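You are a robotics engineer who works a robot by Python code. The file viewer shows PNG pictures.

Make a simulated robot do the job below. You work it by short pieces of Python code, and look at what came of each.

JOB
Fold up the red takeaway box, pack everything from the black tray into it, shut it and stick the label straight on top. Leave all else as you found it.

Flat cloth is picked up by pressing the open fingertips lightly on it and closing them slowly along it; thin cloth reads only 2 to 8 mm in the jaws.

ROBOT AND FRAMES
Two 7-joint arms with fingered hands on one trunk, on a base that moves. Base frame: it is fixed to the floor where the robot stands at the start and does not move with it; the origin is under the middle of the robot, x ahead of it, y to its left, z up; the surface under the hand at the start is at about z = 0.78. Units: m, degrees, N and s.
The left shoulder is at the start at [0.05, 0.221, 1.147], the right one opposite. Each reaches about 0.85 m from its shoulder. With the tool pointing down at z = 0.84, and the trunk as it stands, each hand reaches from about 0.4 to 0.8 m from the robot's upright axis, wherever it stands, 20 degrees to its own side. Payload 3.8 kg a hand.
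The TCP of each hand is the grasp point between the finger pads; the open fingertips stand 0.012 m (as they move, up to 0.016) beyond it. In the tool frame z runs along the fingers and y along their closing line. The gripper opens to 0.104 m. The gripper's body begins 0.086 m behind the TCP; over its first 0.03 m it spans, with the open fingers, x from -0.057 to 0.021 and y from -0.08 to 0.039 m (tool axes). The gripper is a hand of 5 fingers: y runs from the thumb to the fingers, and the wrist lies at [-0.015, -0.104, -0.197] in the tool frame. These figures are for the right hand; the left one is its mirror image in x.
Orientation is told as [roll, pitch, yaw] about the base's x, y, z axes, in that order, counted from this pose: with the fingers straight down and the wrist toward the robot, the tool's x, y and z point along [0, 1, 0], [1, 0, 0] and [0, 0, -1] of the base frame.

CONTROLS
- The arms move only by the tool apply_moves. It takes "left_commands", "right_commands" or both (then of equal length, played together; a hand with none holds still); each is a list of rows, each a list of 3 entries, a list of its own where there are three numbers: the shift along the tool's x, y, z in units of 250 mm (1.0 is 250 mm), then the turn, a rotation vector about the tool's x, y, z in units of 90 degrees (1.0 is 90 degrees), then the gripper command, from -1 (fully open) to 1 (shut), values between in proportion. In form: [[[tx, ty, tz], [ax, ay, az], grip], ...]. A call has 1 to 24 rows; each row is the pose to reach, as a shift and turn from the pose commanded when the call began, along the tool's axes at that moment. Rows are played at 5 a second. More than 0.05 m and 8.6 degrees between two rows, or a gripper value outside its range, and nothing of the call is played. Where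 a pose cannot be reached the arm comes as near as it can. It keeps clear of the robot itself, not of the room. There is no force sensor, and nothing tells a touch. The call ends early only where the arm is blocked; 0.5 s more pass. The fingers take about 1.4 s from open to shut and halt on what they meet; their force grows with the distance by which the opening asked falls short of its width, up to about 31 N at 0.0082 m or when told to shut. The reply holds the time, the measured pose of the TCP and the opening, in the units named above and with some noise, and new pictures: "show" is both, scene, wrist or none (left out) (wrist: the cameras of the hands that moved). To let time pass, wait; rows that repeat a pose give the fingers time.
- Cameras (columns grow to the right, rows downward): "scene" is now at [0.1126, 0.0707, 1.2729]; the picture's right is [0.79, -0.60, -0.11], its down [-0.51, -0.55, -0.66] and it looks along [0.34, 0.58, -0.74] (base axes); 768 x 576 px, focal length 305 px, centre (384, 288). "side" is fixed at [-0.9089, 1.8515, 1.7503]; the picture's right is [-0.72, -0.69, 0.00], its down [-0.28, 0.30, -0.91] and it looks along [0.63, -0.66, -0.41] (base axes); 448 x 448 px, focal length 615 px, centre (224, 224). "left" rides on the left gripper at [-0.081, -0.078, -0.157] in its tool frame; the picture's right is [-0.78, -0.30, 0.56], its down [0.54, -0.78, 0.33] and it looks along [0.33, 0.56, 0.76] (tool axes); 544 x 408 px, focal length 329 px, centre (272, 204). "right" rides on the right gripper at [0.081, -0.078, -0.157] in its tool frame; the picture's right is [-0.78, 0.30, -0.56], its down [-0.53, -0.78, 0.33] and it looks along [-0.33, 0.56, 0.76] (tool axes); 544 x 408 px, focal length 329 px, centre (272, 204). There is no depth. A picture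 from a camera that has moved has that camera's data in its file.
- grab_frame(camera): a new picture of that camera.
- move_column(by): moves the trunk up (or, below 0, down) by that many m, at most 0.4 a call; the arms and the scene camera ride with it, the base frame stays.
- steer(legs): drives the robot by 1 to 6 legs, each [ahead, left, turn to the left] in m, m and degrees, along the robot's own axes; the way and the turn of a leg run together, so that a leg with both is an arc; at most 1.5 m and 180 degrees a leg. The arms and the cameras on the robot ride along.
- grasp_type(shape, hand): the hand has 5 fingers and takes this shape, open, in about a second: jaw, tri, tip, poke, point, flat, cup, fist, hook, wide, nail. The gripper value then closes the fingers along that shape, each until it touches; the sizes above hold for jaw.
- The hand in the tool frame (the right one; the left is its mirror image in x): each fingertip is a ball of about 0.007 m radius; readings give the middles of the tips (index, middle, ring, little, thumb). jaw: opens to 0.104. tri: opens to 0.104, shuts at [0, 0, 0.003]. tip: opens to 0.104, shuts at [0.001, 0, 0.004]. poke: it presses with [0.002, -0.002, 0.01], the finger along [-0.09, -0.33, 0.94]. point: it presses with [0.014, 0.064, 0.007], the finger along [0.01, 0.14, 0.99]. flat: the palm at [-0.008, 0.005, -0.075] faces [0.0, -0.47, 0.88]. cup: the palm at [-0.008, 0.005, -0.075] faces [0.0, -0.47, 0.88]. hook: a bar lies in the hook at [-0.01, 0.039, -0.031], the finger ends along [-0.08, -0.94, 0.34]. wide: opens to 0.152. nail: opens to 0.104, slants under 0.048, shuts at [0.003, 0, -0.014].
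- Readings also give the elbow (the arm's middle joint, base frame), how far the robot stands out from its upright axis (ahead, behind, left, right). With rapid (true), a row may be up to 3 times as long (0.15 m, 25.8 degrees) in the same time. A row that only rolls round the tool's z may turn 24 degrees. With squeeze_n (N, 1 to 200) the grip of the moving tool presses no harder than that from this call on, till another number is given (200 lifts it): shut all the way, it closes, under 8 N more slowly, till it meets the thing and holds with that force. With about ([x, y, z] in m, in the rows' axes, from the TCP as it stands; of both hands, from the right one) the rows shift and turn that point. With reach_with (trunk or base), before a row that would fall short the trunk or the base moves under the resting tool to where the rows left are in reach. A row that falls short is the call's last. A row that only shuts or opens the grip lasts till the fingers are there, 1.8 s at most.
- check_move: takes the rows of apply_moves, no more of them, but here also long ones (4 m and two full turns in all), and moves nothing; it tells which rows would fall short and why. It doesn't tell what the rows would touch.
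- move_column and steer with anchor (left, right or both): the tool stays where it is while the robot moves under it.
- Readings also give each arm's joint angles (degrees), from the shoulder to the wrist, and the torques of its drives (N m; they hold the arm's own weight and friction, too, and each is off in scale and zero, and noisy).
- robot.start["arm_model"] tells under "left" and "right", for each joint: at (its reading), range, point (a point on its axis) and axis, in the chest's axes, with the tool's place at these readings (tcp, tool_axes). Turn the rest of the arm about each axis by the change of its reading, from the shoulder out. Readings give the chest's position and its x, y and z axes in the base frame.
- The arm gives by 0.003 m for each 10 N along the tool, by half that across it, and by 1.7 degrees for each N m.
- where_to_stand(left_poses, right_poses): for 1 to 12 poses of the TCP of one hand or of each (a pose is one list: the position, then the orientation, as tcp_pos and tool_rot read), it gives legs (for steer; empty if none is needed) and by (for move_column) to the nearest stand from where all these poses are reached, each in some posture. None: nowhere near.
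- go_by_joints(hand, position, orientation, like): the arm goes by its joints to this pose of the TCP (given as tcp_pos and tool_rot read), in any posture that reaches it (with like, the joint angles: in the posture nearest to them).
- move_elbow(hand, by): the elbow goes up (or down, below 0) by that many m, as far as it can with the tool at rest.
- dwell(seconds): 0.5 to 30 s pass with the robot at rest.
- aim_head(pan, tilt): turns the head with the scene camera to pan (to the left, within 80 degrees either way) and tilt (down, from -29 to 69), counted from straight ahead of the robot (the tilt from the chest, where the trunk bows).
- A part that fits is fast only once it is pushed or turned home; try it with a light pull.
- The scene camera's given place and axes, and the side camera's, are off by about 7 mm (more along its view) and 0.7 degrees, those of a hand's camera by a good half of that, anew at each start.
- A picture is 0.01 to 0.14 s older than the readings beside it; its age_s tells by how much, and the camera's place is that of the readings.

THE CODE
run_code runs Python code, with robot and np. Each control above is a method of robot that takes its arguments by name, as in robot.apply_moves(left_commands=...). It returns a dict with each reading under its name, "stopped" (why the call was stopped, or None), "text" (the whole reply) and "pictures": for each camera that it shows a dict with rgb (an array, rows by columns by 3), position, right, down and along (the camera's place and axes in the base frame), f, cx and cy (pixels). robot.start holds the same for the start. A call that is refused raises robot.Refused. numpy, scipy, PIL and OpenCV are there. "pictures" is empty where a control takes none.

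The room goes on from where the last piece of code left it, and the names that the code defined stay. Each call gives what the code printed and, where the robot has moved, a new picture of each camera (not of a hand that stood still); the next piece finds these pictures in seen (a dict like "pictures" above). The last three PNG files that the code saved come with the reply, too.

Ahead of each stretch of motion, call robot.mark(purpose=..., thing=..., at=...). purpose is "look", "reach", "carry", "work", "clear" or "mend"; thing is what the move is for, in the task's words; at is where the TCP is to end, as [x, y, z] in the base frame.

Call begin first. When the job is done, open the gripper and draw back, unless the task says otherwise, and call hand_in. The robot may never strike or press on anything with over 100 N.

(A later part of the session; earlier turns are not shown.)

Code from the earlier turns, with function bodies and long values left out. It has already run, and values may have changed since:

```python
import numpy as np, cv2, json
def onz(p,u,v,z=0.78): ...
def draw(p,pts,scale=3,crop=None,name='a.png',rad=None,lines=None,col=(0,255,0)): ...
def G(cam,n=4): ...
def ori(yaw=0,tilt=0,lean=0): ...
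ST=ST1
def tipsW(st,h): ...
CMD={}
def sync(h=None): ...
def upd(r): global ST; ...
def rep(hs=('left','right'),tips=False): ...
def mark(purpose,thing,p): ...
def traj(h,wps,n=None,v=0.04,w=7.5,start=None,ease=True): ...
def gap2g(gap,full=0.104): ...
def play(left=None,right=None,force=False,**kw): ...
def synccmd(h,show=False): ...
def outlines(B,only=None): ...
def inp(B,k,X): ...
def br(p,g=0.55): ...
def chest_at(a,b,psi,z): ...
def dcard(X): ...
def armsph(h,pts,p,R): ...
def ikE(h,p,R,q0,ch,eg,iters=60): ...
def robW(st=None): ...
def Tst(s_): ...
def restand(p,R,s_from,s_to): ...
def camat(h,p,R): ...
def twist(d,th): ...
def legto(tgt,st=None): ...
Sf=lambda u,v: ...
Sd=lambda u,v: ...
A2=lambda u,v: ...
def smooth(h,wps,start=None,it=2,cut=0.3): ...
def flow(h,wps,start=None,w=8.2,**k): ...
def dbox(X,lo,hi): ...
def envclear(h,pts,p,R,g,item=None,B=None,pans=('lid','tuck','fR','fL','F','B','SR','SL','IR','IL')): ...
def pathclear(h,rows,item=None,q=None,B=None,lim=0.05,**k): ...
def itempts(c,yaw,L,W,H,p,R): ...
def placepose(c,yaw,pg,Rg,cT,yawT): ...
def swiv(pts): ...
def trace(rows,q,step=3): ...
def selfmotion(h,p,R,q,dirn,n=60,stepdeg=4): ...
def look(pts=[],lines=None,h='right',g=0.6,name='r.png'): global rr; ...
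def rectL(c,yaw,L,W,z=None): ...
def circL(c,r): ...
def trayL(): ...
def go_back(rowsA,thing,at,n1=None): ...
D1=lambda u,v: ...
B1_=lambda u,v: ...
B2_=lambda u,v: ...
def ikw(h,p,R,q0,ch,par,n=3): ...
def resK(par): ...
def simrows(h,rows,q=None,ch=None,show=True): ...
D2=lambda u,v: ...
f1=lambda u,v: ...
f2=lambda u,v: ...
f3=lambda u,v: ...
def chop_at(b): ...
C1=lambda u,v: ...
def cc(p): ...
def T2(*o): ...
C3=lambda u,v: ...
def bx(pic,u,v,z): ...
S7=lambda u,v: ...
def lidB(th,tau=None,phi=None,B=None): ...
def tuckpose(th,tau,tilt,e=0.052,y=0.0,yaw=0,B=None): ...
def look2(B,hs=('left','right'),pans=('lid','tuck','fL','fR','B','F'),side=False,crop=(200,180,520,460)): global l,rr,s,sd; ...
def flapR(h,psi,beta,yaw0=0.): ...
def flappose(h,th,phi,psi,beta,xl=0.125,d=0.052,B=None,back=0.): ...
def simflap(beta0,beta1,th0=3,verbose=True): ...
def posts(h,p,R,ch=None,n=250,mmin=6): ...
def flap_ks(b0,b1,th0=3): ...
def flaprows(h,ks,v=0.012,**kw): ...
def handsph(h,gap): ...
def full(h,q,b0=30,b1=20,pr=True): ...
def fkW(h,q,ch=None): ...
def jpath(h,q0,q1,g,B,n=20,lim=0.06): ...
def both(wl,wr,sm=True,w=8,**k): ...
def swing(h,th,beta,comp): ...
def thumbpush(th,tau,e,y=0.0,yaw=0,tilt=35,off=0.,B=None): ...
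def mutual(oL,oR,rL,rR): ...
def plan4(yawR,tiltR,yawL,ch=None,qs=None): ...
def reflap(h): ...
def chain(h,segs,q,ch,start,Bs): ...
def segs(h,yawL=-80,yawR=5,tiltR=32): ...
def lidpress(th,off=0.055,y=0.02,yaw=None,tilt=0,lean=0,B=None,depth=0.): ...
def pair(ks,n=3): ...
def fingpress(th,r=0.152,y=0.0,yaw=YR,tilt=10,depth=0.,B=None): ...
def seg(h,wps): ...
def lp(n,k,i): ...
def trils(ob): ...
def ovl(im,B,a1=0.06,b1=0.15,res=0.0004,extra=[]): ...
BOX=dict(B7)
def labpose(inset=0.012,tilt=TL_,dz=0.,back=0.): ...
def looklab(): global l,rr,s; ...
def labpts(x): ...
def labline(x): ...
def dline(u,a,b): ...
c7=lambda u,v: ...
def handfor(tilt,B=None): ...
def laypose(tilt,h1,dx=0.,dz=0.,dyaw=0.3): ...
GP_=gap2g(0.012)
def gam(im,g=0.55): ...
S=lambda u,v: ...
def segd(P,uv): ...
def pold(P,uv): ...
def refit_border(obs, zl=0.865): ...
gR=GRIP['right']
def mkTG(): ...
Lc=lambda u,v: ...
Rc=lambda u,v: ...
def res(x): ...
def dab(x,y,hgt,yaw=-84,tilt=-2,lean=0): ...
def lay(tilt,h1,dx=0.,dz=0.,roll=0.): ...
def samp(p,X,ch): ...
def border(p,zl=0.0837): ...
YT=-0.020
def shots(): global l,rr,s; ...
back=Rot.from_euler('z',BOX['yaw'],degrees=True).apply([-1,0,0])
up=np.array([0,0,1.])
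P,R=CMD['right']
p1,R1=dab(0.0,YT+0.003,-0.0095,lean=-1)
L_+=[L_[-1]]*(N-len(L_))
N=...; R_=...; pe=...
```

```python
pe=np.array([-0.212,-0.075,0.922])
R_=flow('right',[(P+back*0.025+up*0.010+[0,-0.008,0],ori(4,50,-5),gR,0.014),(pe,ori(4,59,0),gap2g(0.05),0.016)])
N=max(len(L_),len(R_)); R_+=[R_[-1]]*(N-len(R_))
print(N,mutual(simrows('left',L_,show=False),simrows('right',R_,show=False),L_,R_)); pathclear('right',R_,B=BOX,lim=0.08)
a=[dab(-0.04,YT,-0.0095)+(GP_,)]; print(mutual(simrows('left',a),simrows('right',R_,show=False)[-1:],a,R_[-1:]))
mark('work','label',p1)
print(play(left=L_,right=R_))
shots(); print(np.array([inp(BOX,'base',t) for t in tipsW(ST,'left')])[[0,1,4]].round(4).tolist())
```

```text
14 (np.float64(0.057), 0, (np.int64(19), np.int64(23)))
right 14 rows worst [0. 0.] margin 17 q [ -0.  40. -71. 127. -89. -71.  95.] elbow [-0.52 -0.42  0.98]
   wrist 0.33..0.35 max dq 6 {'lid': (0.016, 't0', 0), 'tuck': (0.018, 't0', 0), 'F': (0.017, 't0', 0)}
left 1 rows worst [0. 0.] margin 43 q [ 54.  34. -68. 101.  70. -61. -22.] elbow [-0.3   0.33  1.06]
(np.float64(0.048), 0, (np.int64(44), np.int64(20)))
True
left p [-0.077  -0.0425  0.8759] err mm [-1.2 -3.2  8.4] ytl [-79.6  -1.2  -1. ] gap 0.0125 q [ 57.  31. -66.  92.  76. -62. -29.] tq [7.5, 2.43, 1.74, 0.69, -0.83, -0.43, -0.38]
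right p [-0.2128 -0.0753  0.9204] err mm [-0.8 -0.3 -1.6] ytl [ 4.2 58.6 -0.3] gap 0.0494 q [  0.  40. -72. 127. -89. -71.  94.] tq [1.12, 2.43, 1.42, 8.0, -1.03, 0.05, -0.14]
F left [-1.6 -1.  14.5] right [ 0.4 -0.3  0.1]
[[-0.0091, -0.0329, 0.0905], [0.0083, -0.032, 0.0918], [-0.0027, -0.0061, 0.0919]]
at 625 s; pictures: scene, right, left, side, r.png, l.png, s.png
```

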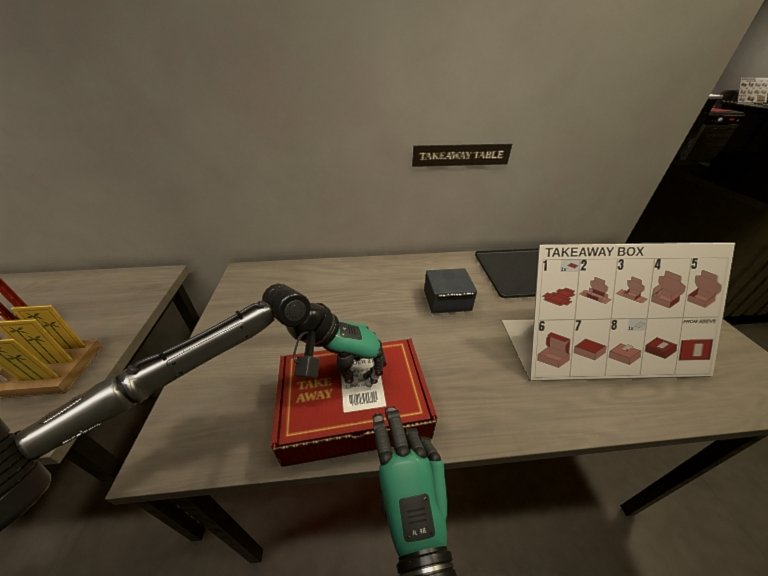

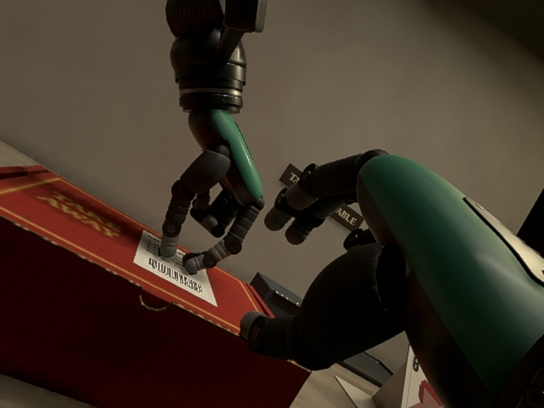

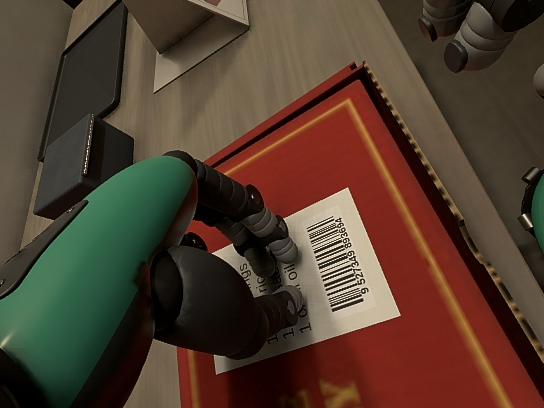

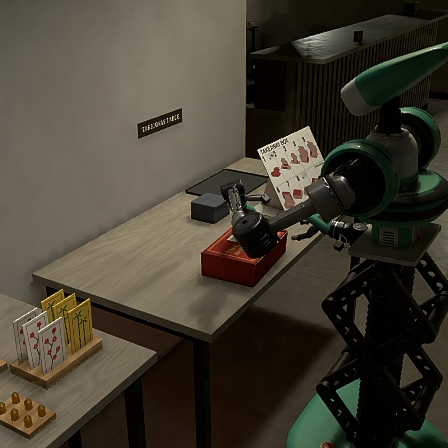

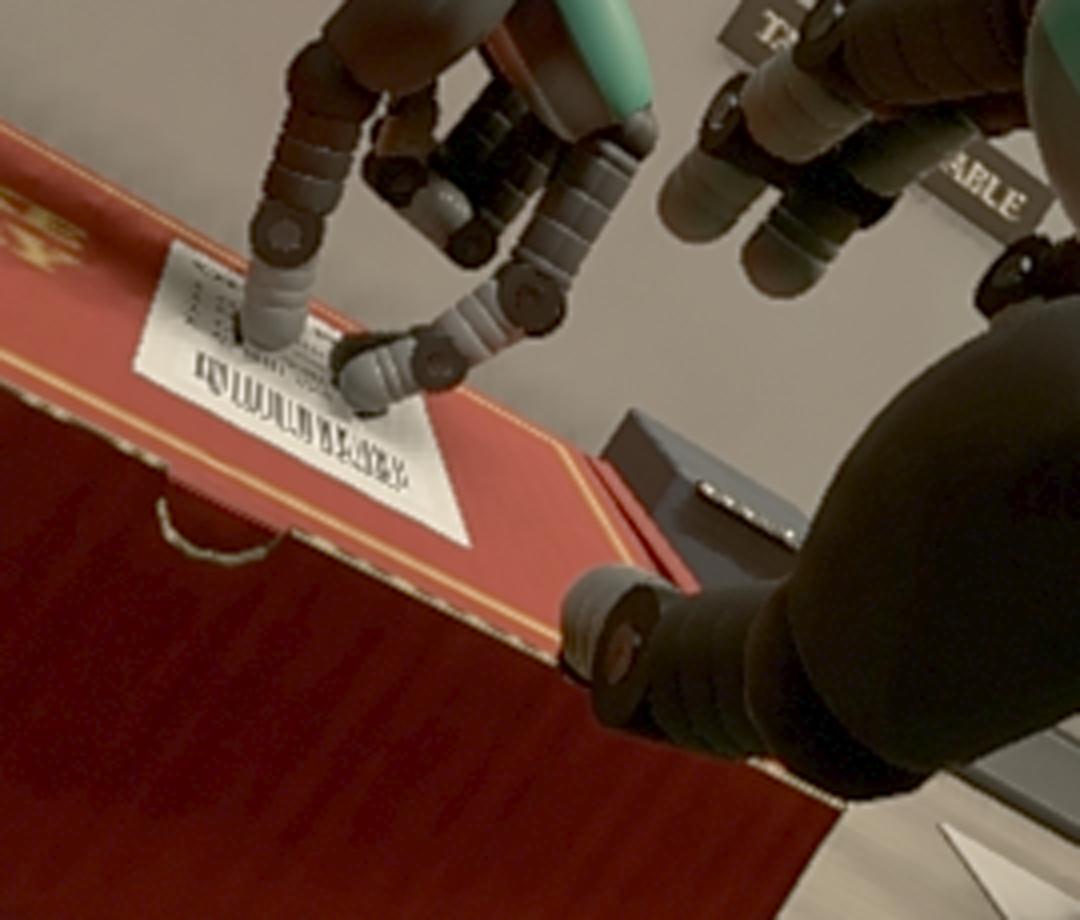

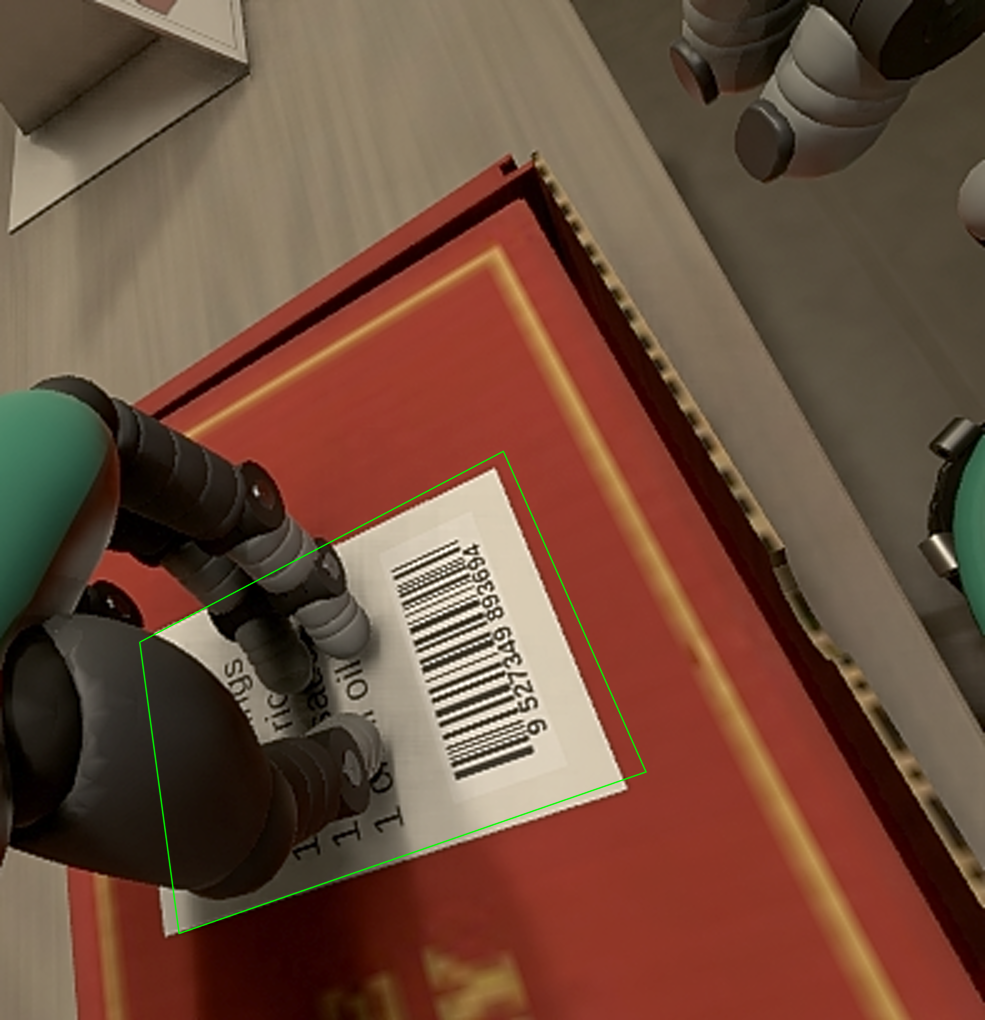

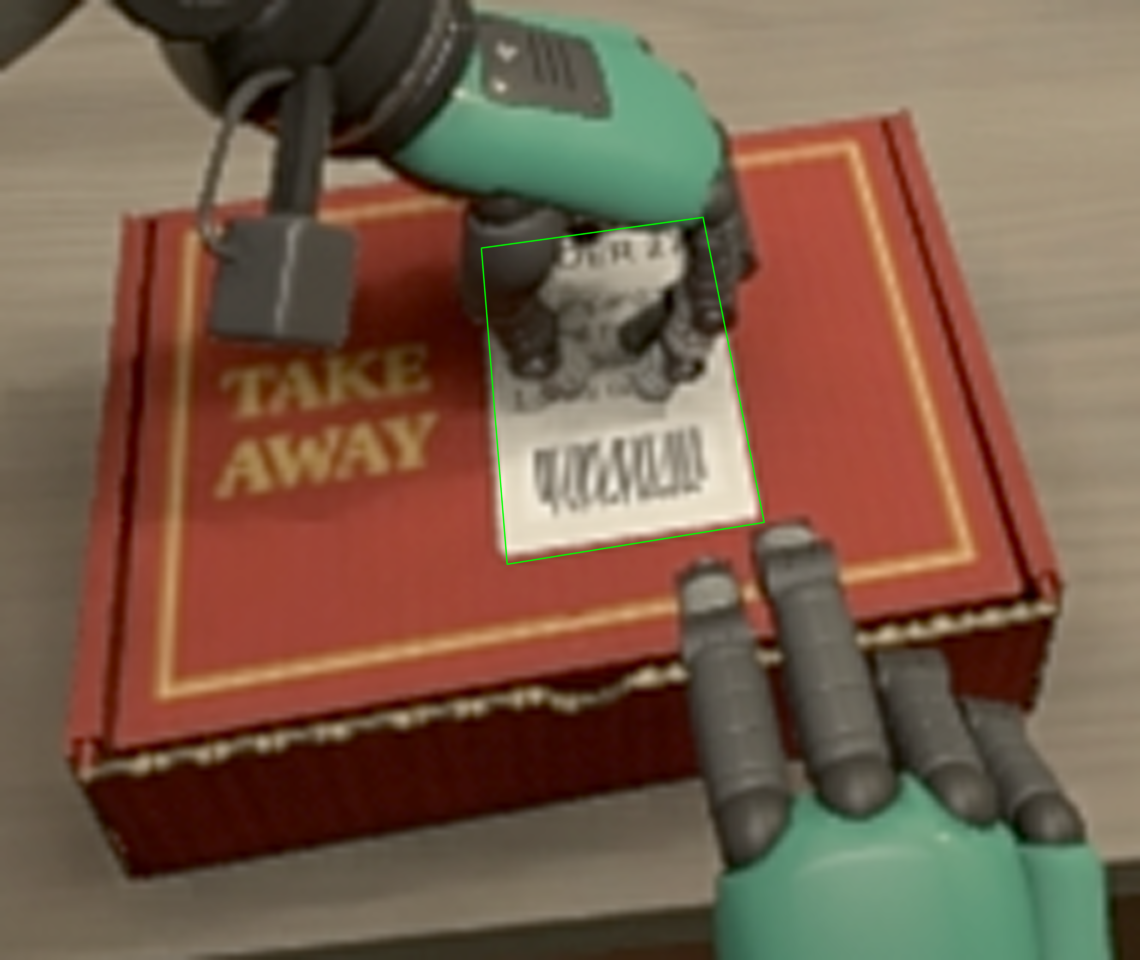

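```python
p1,R1=dab(-0.036,YT+0.004,-0.0105,lean=-1)
L_=traj('left',[dab(0.0,YT+0.003,0.001,lean=-1)+(GP_,0.007)],ease=False)
L_+=traj('left',smooth('left',[dab(-0.003,YT+0.003,0.011,lean=-1)+(GP_,0.012),dab(-0.034,YT+0.004,0.011,lean=-1)+(GP_,0.014),dab(-0.036,YT+0.004,0.003,lean=-1)+(GP_,0.008)],start=L_[-1]),start=L_[-1],ease=False)
L_+=traj('left',[(p1,R1,GP_,0.004)],start=L_[-1],ease=False); L_+=[L_[-1]]*4
mark('work','label',p1)
print(len(L_),play(left=L_))
shots(); print(np.array([inp(BOX,'base',t) for t in tipsW(ST,'left')])[[0,1,4]].round(4).tolist())
```

```text
15 True
left p [-0.1123 -0.0429  0.874 ] err mm [-0.5 -1.8  7.5] ytl [-79.6  -1.4  -0.9] gap 0.0127 q [ 54.  34. -67. 101.  73. -61. -23.] tq [6.78, 2.4, 1.52, 1.26, -0.33, -0.55, -0.2]
right p [-0.2124 -0.0752  0.9203] err mm [-0.4 -0.2 -1.7] ytl [ 4.2 58.6 -0.3] gap 0.0494 q [  0.  40. -72. 127. -89. -71.  94.] tq [1.5, 2.08, 1.52, 7.91, -1.01, 0.06, -0.14]
F left [ 0.3 -0.4 13.5] right [-0.4 -0.5  0.2]
[[-0.0443, -0.0306, 0.0886], [-0.0262, -0.0285, 0.0893], [-0.0379, -0.0038, 0.09]]
at 629 s; pictures: scene, left, side, r.png, l.png, s.png
```

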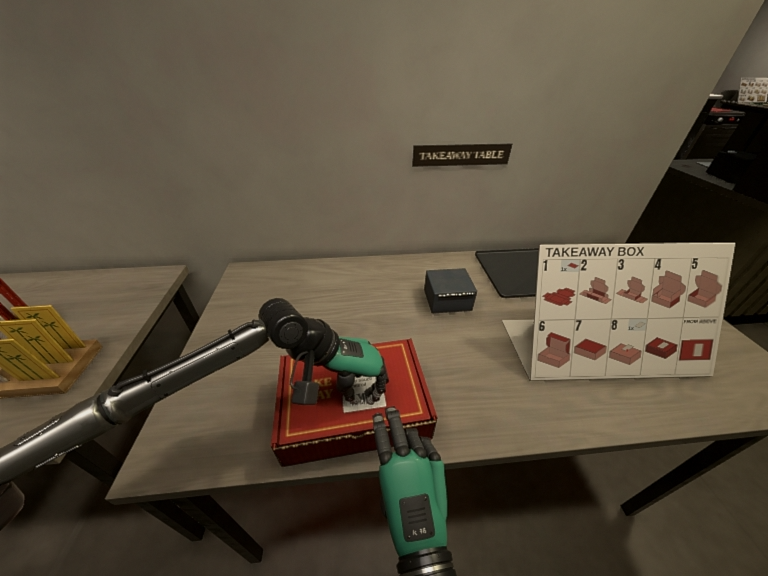

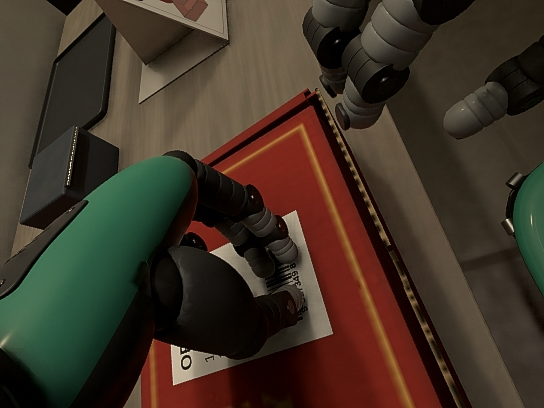

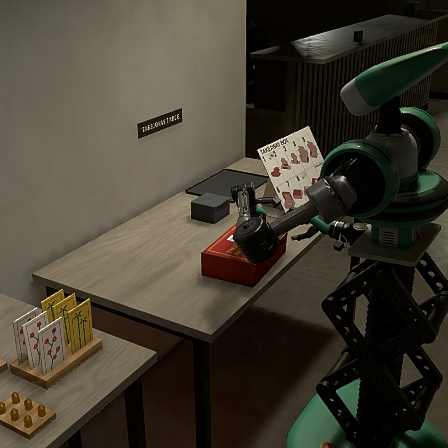

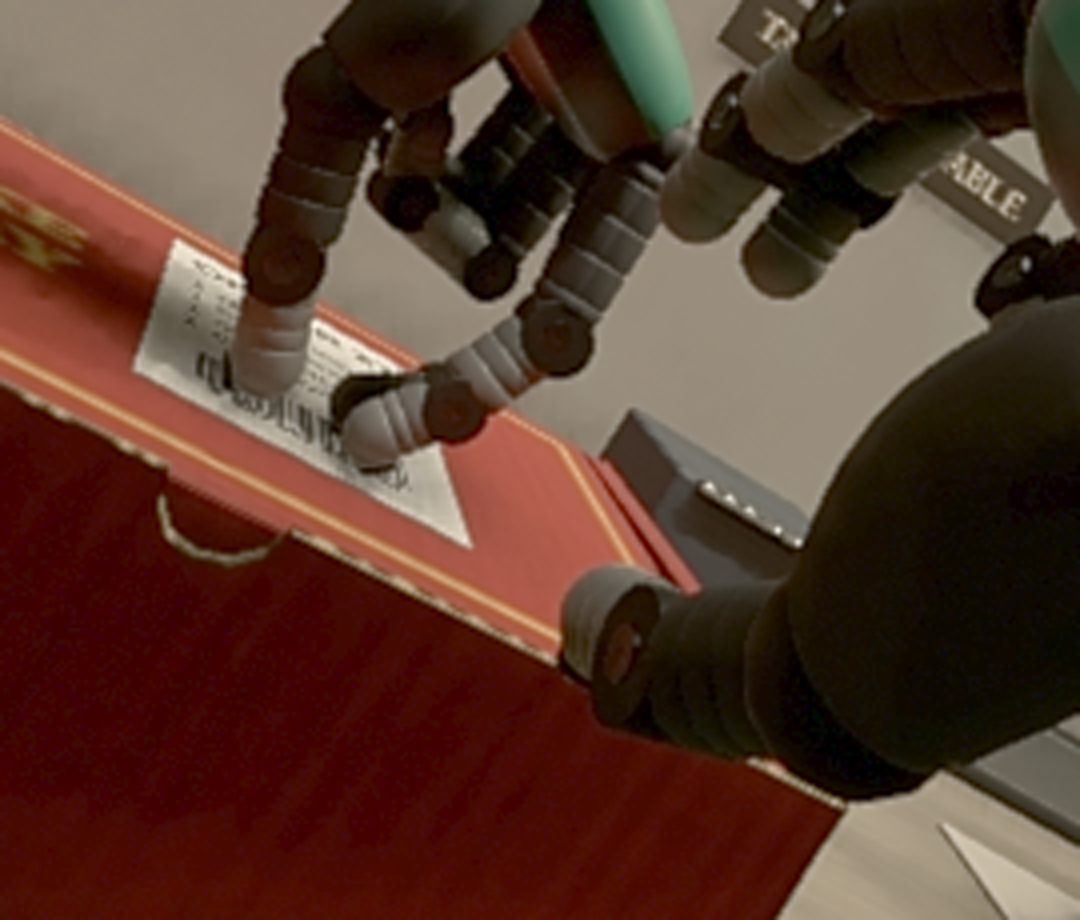

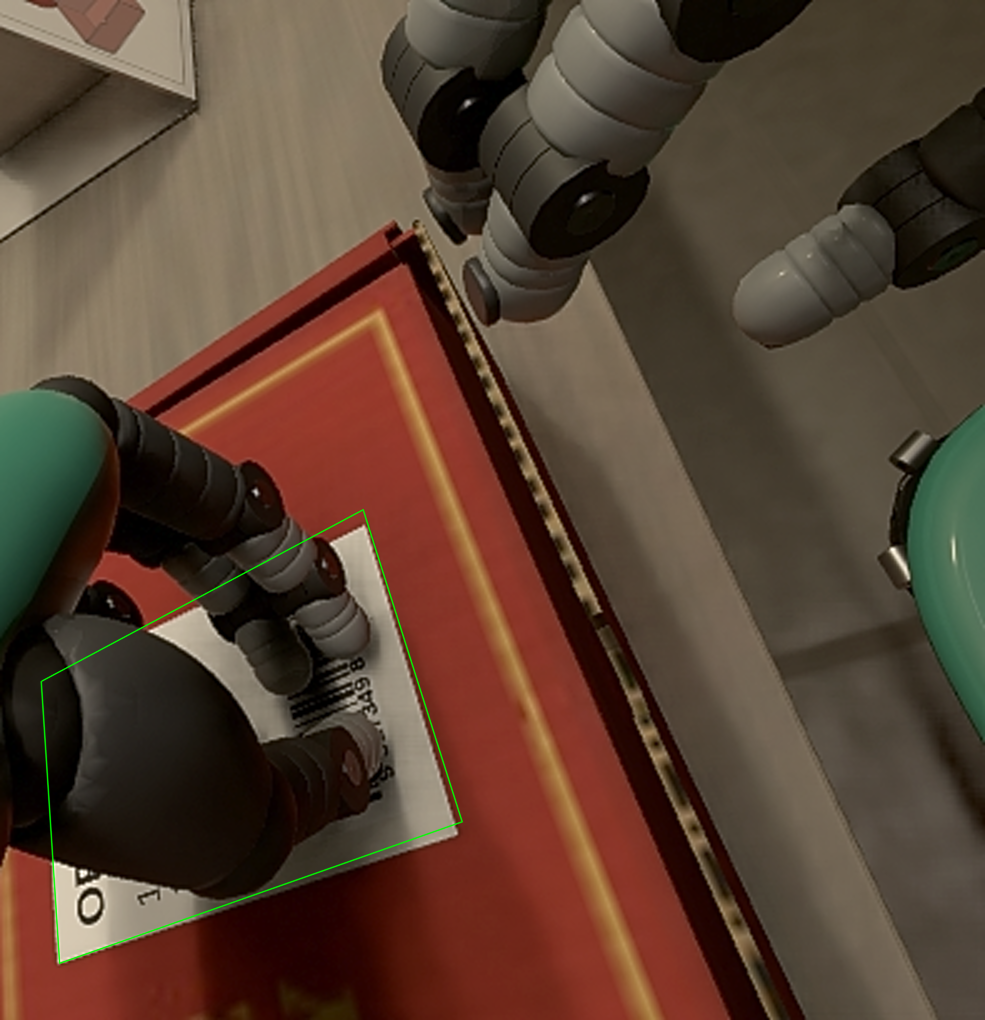

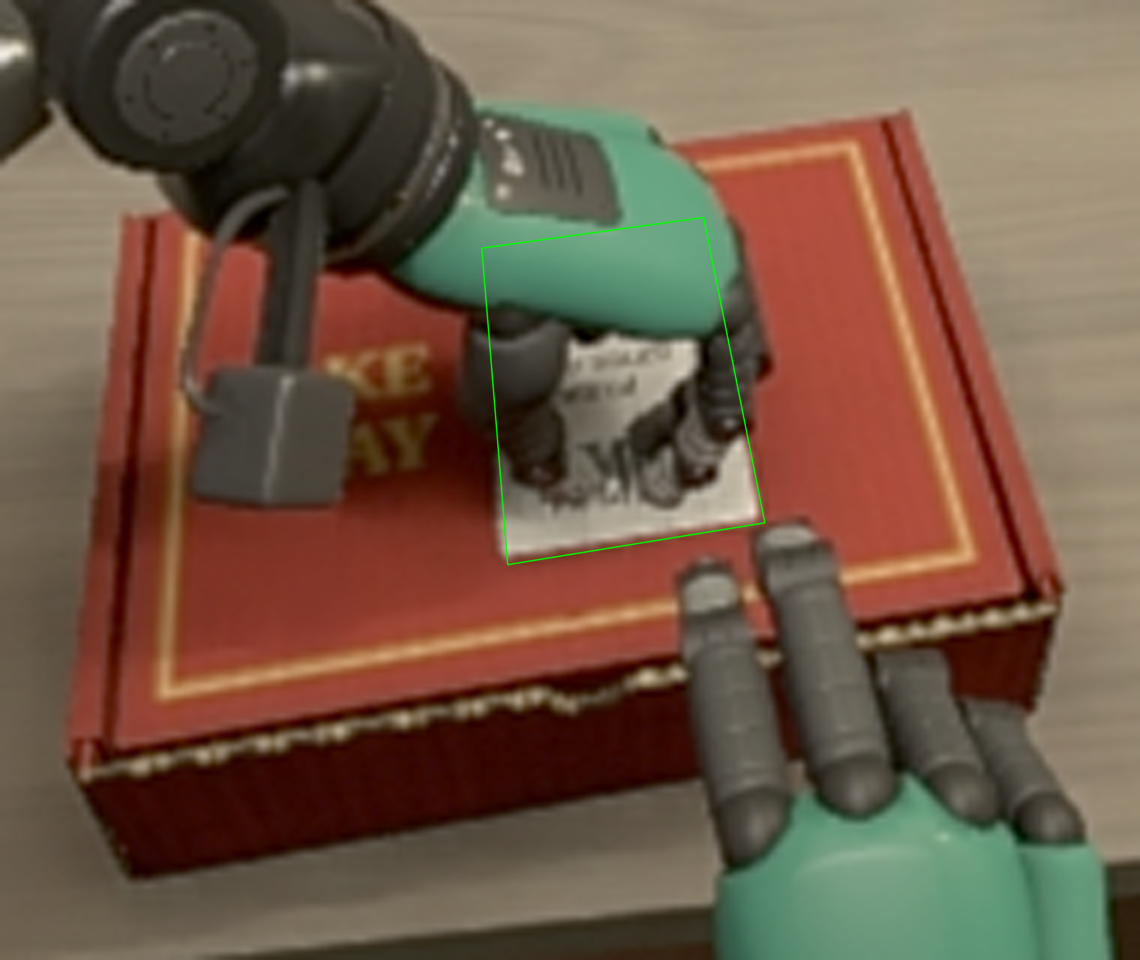

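```python
pe=np.array([-0.095,0.07,0.975])
L_=traj('left',[dab(-0.036,YT+0.004,0.002,lean=-1)+(GP_,0.007)],ease=False)
L_+=flow('left',[dab(-0.036,YT+0.008,0.035,lean=-1)+(gap2g(0.025),0.02),(pe,ori(-68,2,0),-1,0.032)],start=L_[-1])
P,R=CMD['right']
R_=traj('right',[(P+[0,-0.004,0.008],R,-1,0.01)],n=len(L_))
print(len(L_),len(R_),mutual(simrows('left',L_),simrows('right',R_),L_,R_)); pathclear('right',R_,B=BOX,lim=0.05)
mark('clear','label',pe)
print(play(left=L_,right=R_))
l=G('left',8); rr=G('right',8); s=G('scene',10); sd=G('side',10); rep()
draw(br(rr,0.6),[],3.5,(0,140,320,408),'r.png'); draw(br(l,0.8),[],2.2,None,'l.png'); draw(br(s,0.7),[],6,(260,320,450,480),'s.png')
```

```text
left 10 rows worst [0. 0.] margin 30 q [ 55.  55. -54. 114.  84. -63. -19.] elbow [-0.35  0.41  1.12]
right 10 rows worst [0. 0.] margin 15 q [  0.  41. -71. 129. -89. -71.  94.] elbow [-0.52 -0.42  0.98]
10 10 (np.float64(0.053), 1, (np.int64(44), np.int64(20)))
right 10 rows worst [0. 0.] margin 15 q [  0.  41. -71. 129. -89. -71.  94.] elbow [-0.52 -0.42  0.98]
   wrist 0.32..0.33 max dq 0 {}
True
left p [-0.0955  0.0709  0.9754] err mm [-0.5  0.9  0.4] ytl [-67.9   2.2  -0.1] gap 0.0989 q [ 55.  56. -54. 114.  84. -63. -19.] tq [11.36, 2.43, 6.92, 2.66, 0.33, 0.69, -0.08]
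right p [-0.2123 -0.0782  0.9297] err mm [-0.3  0.8 -0.3] ytl [ 4.3 58.5 -0.3] gap 0.1028 q [  0.  41. -71. 129. -88. -71.  93.] tq [1.07, 1.59, 1.3, 7.97, -1.05, 0.01, -0.11]
at 632 s; pictures: scene, right, left, side, r.png, l.png, s.png
```

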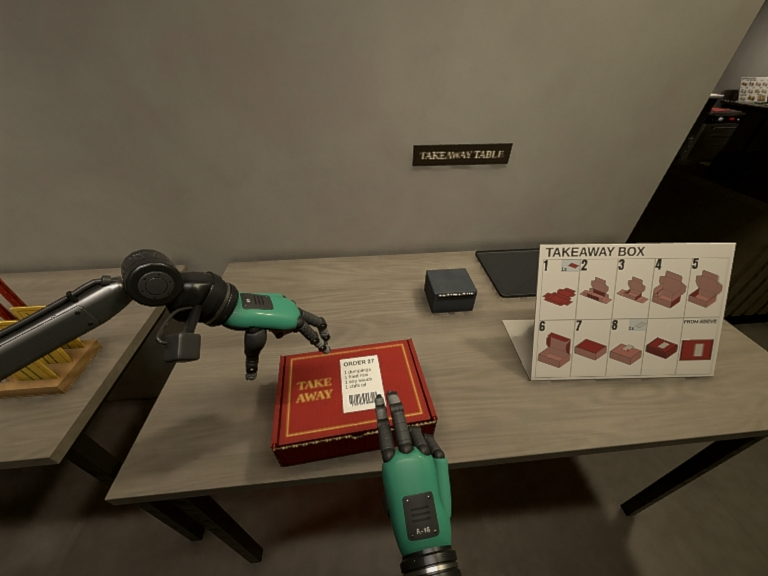

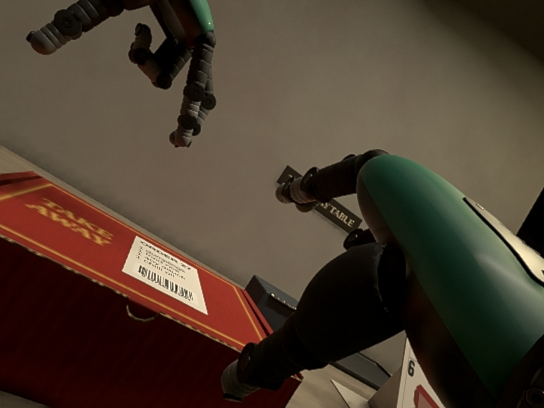

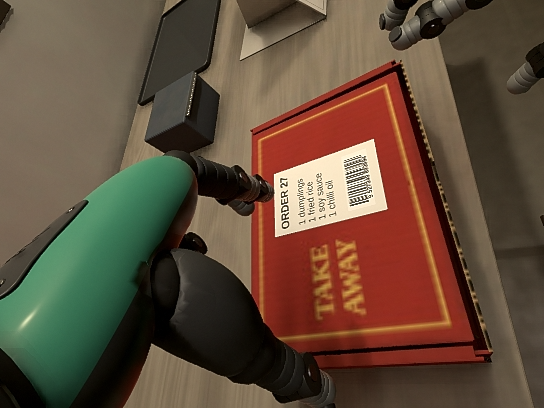

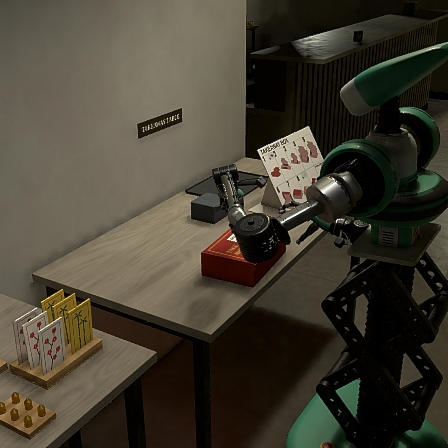

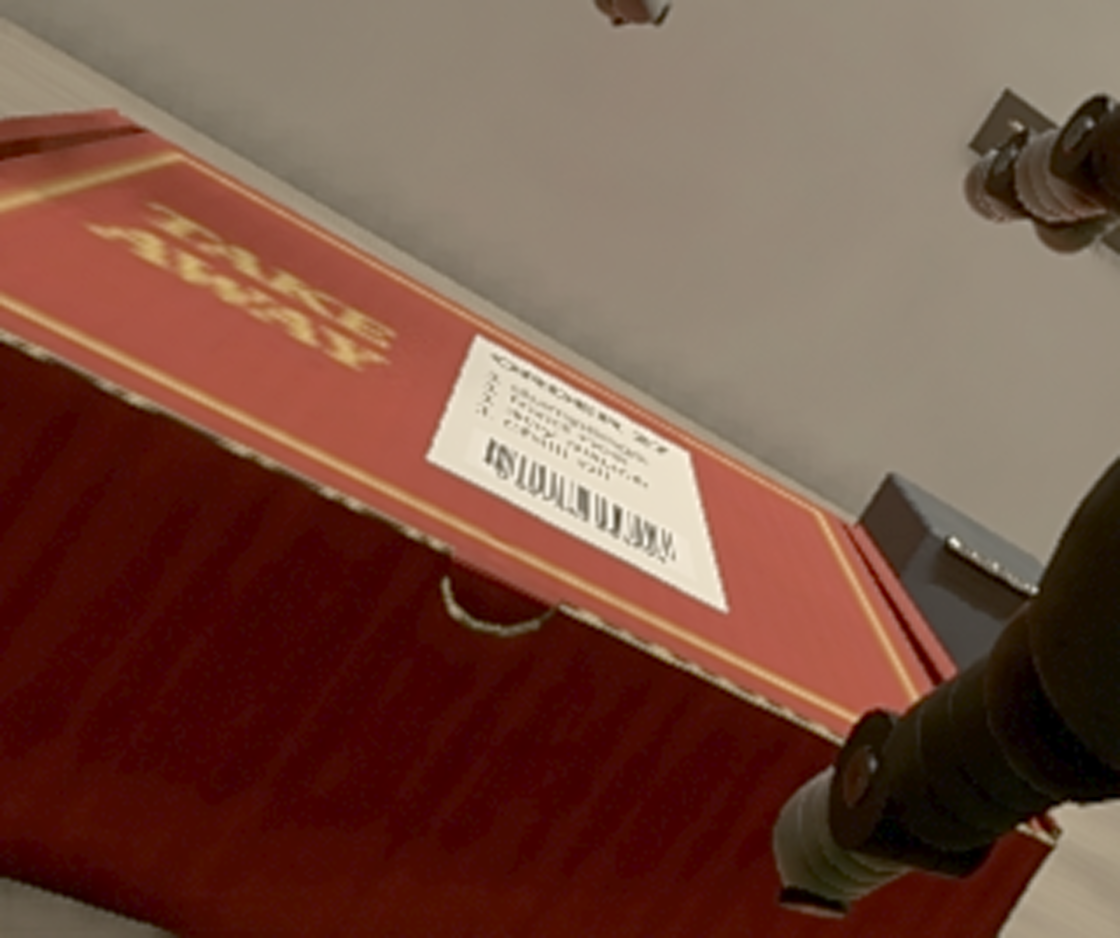

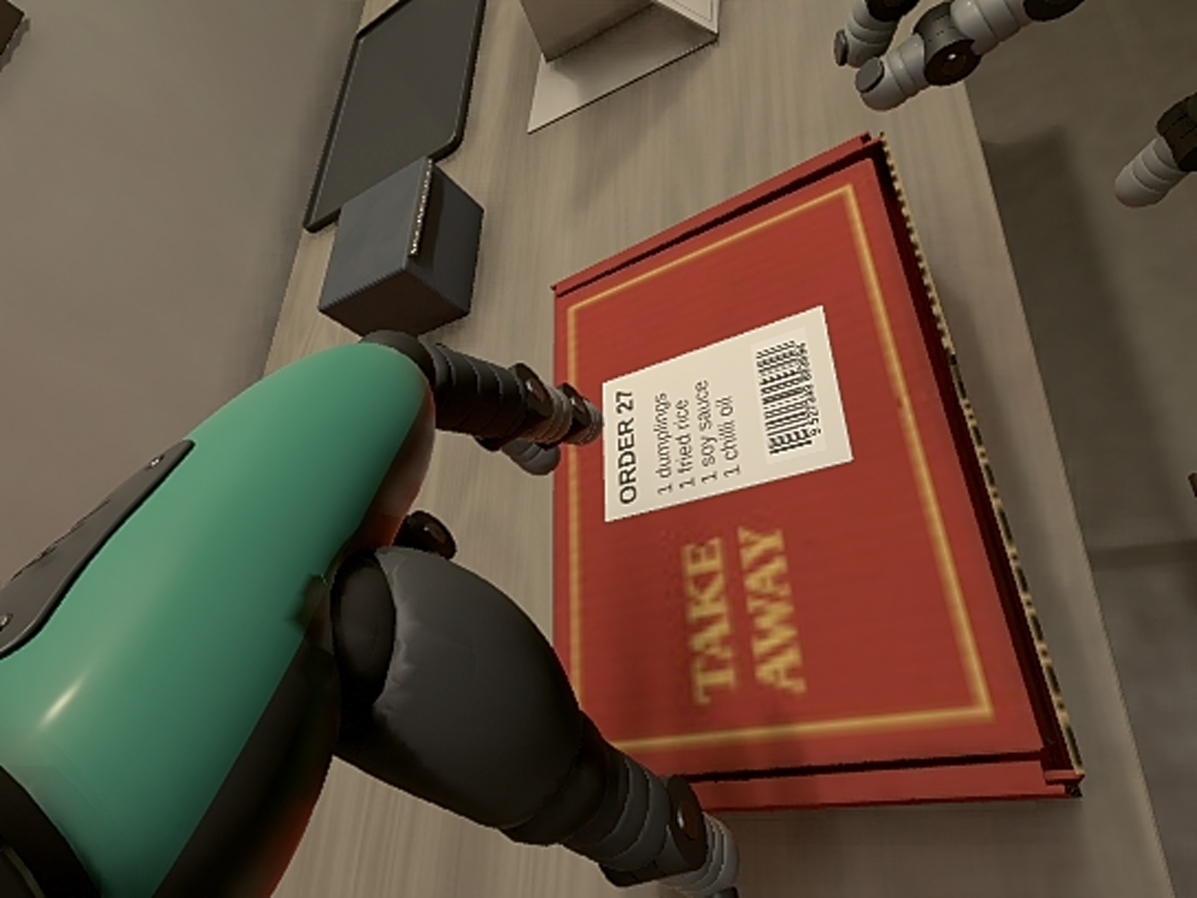

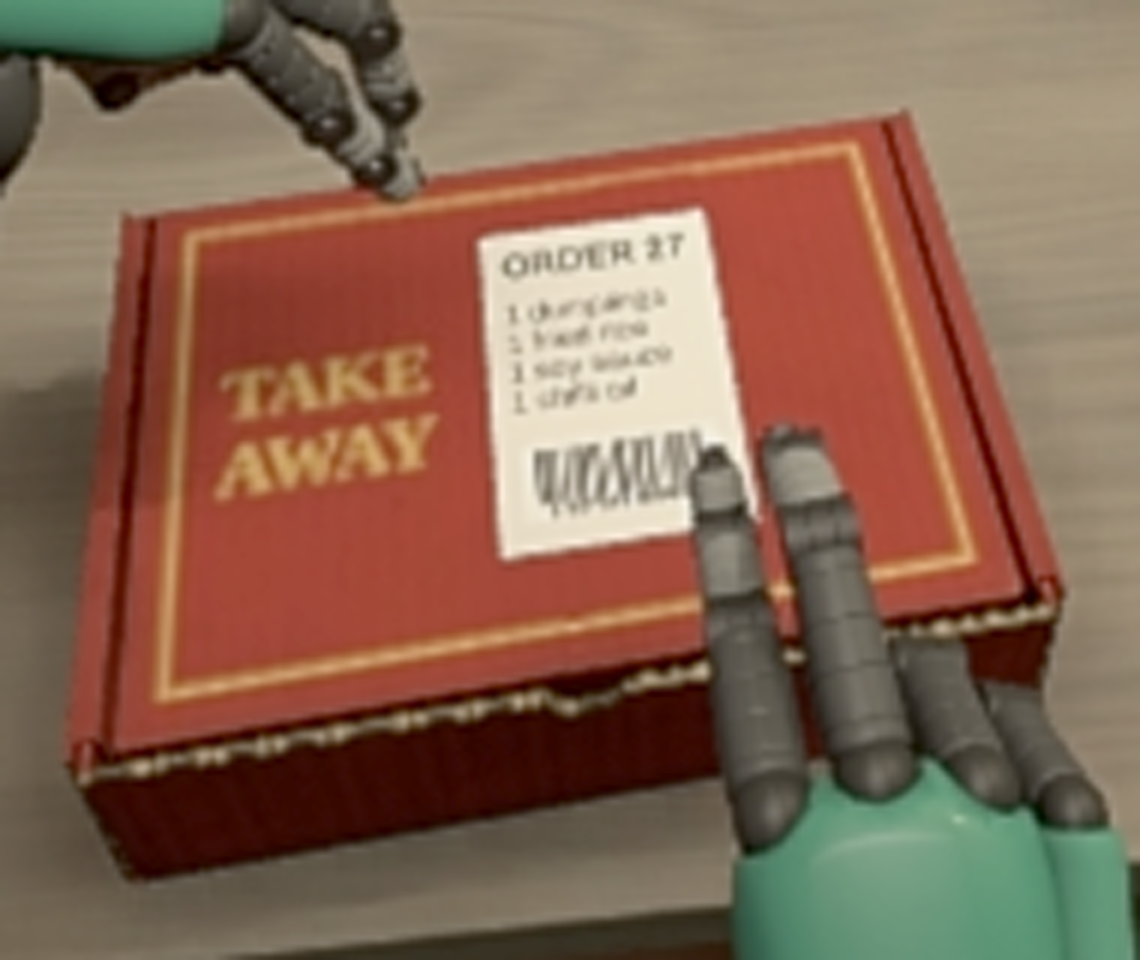

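```python
def ang(p,q): d=np.array(q)-p; return np.degrees(np.arctan2(d[1],d[0]))
Q=np.float32([[.0785,.1153],[.0785,-.1153],[-.0785,-.1153],[-.0785,.1153]])*1000
H=cv2.getPerspectiveTransform(np.float32([(192,237),(853,149),(969,555),(163,695)]),Q)
c=cv2.perspectiveTransform(np.float32([[(477,238),(704,207),(501,561)]]),H)[0]; print('scene',c.round(1),'long',ang(c[2],c[0]).round(1),'short',(ang(c[1],c[0])-90).round(1))
zl=0.8645
c=np.array([inp(BOX,'base',onz(l,u/2.2,v/2.2,zl))[:2]*1e3 for u,v in[(606,521),(603,382),(822,306),(853,461)]])
b=np.array([inp(BOX,'base',onz(l,u/2.2,v/2.2,zl))[:2]*1e3 for u,v in[(572,307),(848,188),(986,711)]])
print('left',c.round(1),b.round(1)); print('label long',ang(c[3],c[0]).round(1),ang(c[2],c[1]).round(1),'border',ang(b[1],b[0]).round(1),'| short',(ang(c[2],c[3])-90).round(1),'border',(ang(b[1],b[2])-90).round(1))
B=lidB(91,90,90)
draw(br(l,0.6),[],4,(240,40,520,408),'l.png',lines=outlines(B))
draw(br(sd,0.6),[],9,(190,200,300,295),'sd.png')
```

```text
scene [[ 61.8  20.4]
 [ 61.8 -58.1]
 [-56.   21.1]] long -0.3 short -0.0
left [[ 60.5  15.6]
 [ 59.5 -61.8]
 [-55.8 -56.4]
 [-54.8  19.6]] [[  78.8 -120.4]
 [ -78.3 -114.7]
 [ -78.1  114.5]]
label long -2.0 -2.7 border -2.1 | short -0.7 border -0.0
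at 632 s; pictures: l.png, sd.png
```

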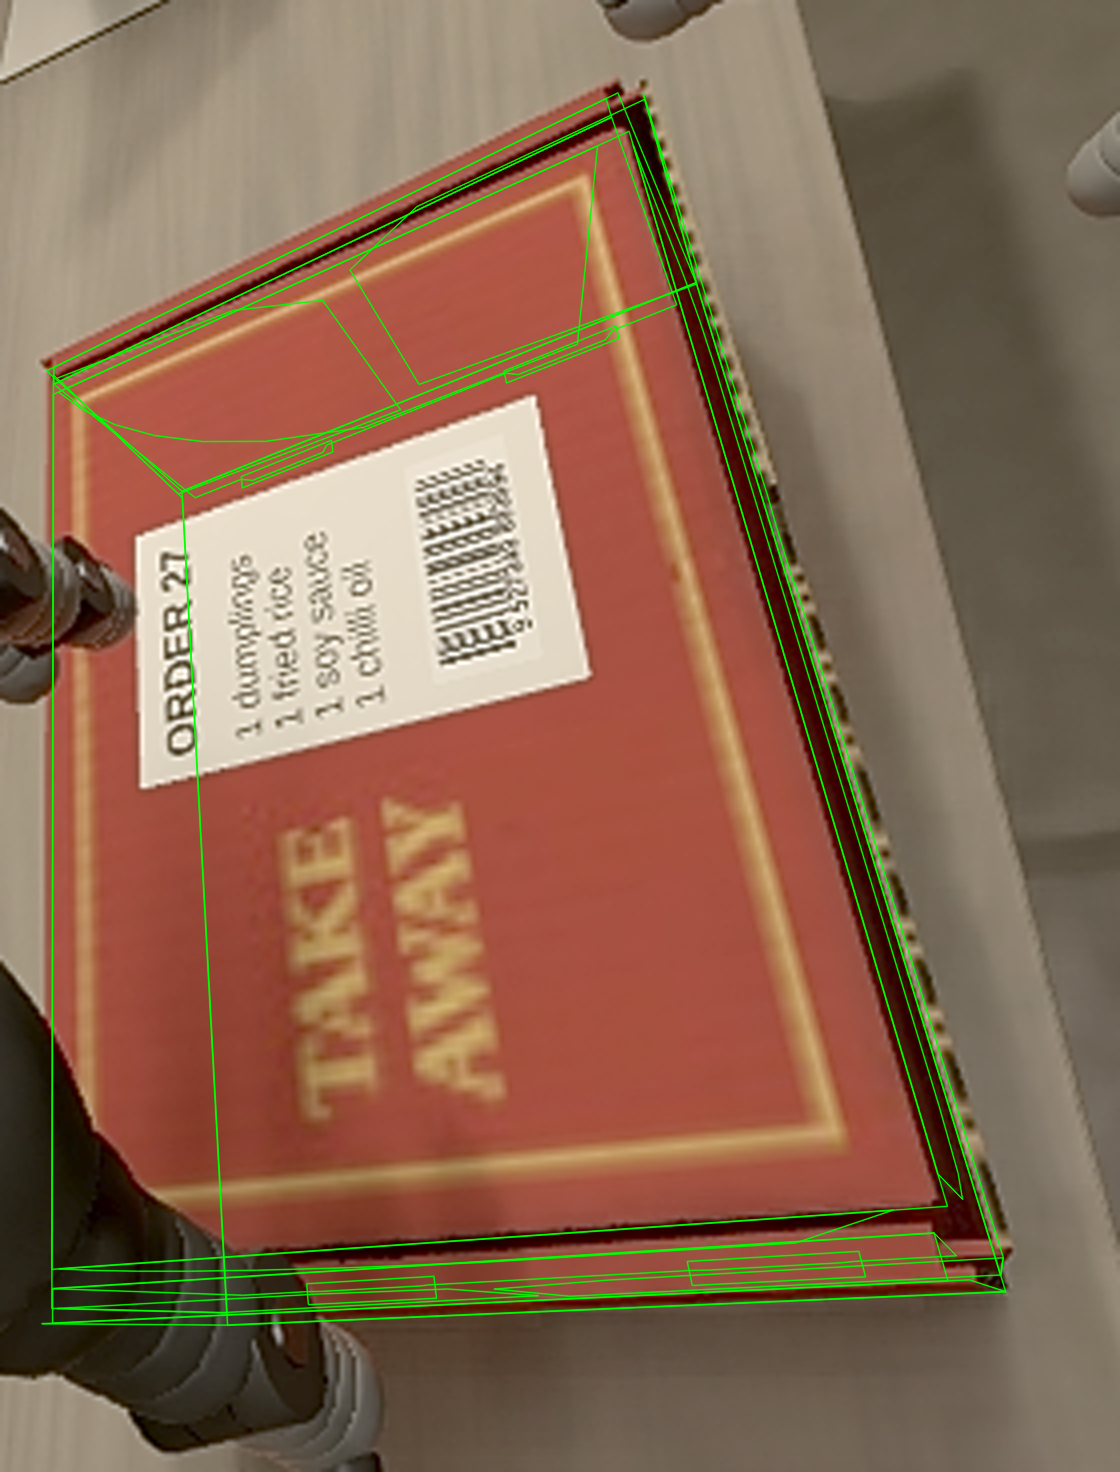

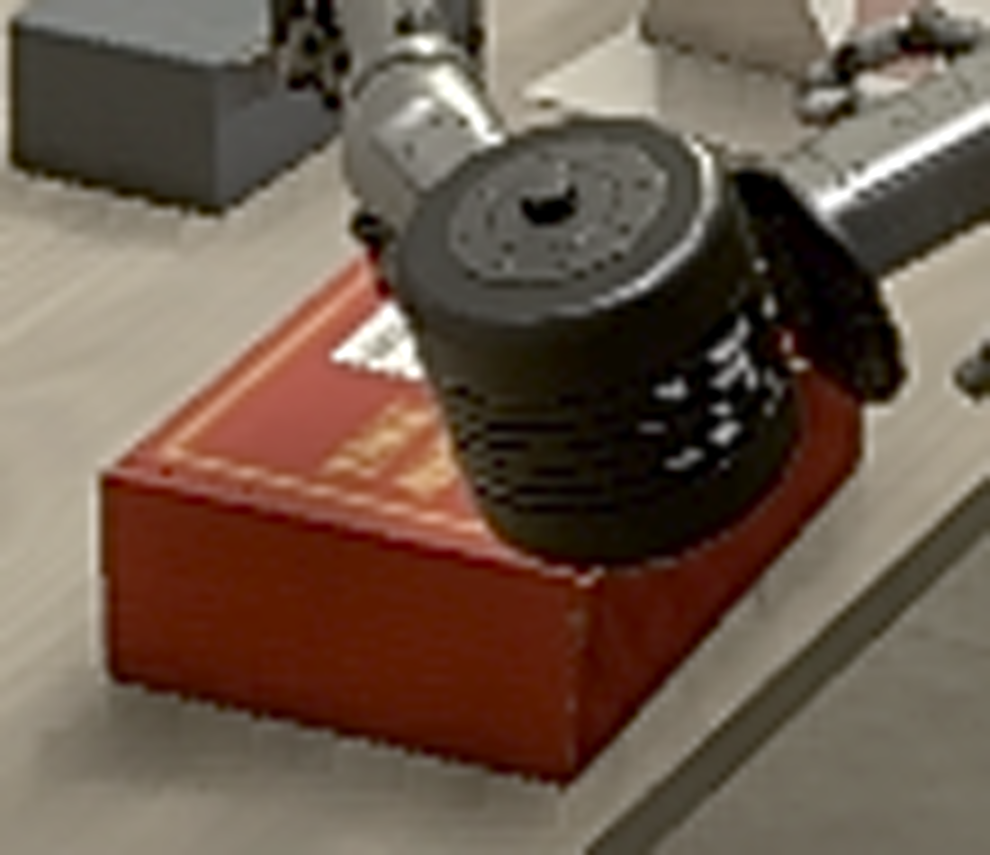

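```python
mark('clear','takeaway box',CMD['left'][0]+[-0.18,0,0])
r=upd(robot.steer(legs=[[-0.18,0,0]])); print(r['stopped']); sync(); synccmd('left'); synccmd('right'); rep()
s=G('scene',10); sd=G('side',10); l=G('left',6)
draw(br(s,0.75),[],2.2,(150,200,768,520),'s.png'); draw(br(sd,0.6),[],6,(150,110,340,310),'sd.png')
```

```text
None
left p [-0.2742  0.0699  0.9754] err mm [ 0.2 -0.4 -0.6] ytl [-68.2   2.3  -0.1] gap 0.0989 q [ 56.  56. -54. 114.  84. -63. -19.] tq [10.97, 2.91, 6.89, 2.6, 0.34, 0.71, -0.1]
right p [-0.3914 -0.0765  0.9293] err mm [ 0.3  1.7 -0.4] ytl [ 3.9 58.9 -0.4] gap 0.1028 q [  0.  41. -71. 129. -89. -71.  94.] tq [1.27, 1.82, 1.53, 7.77, -0.98, 0.08, -0.14]
at 634 s; pictures: scene, right, left, side, s.png, sd.png
```

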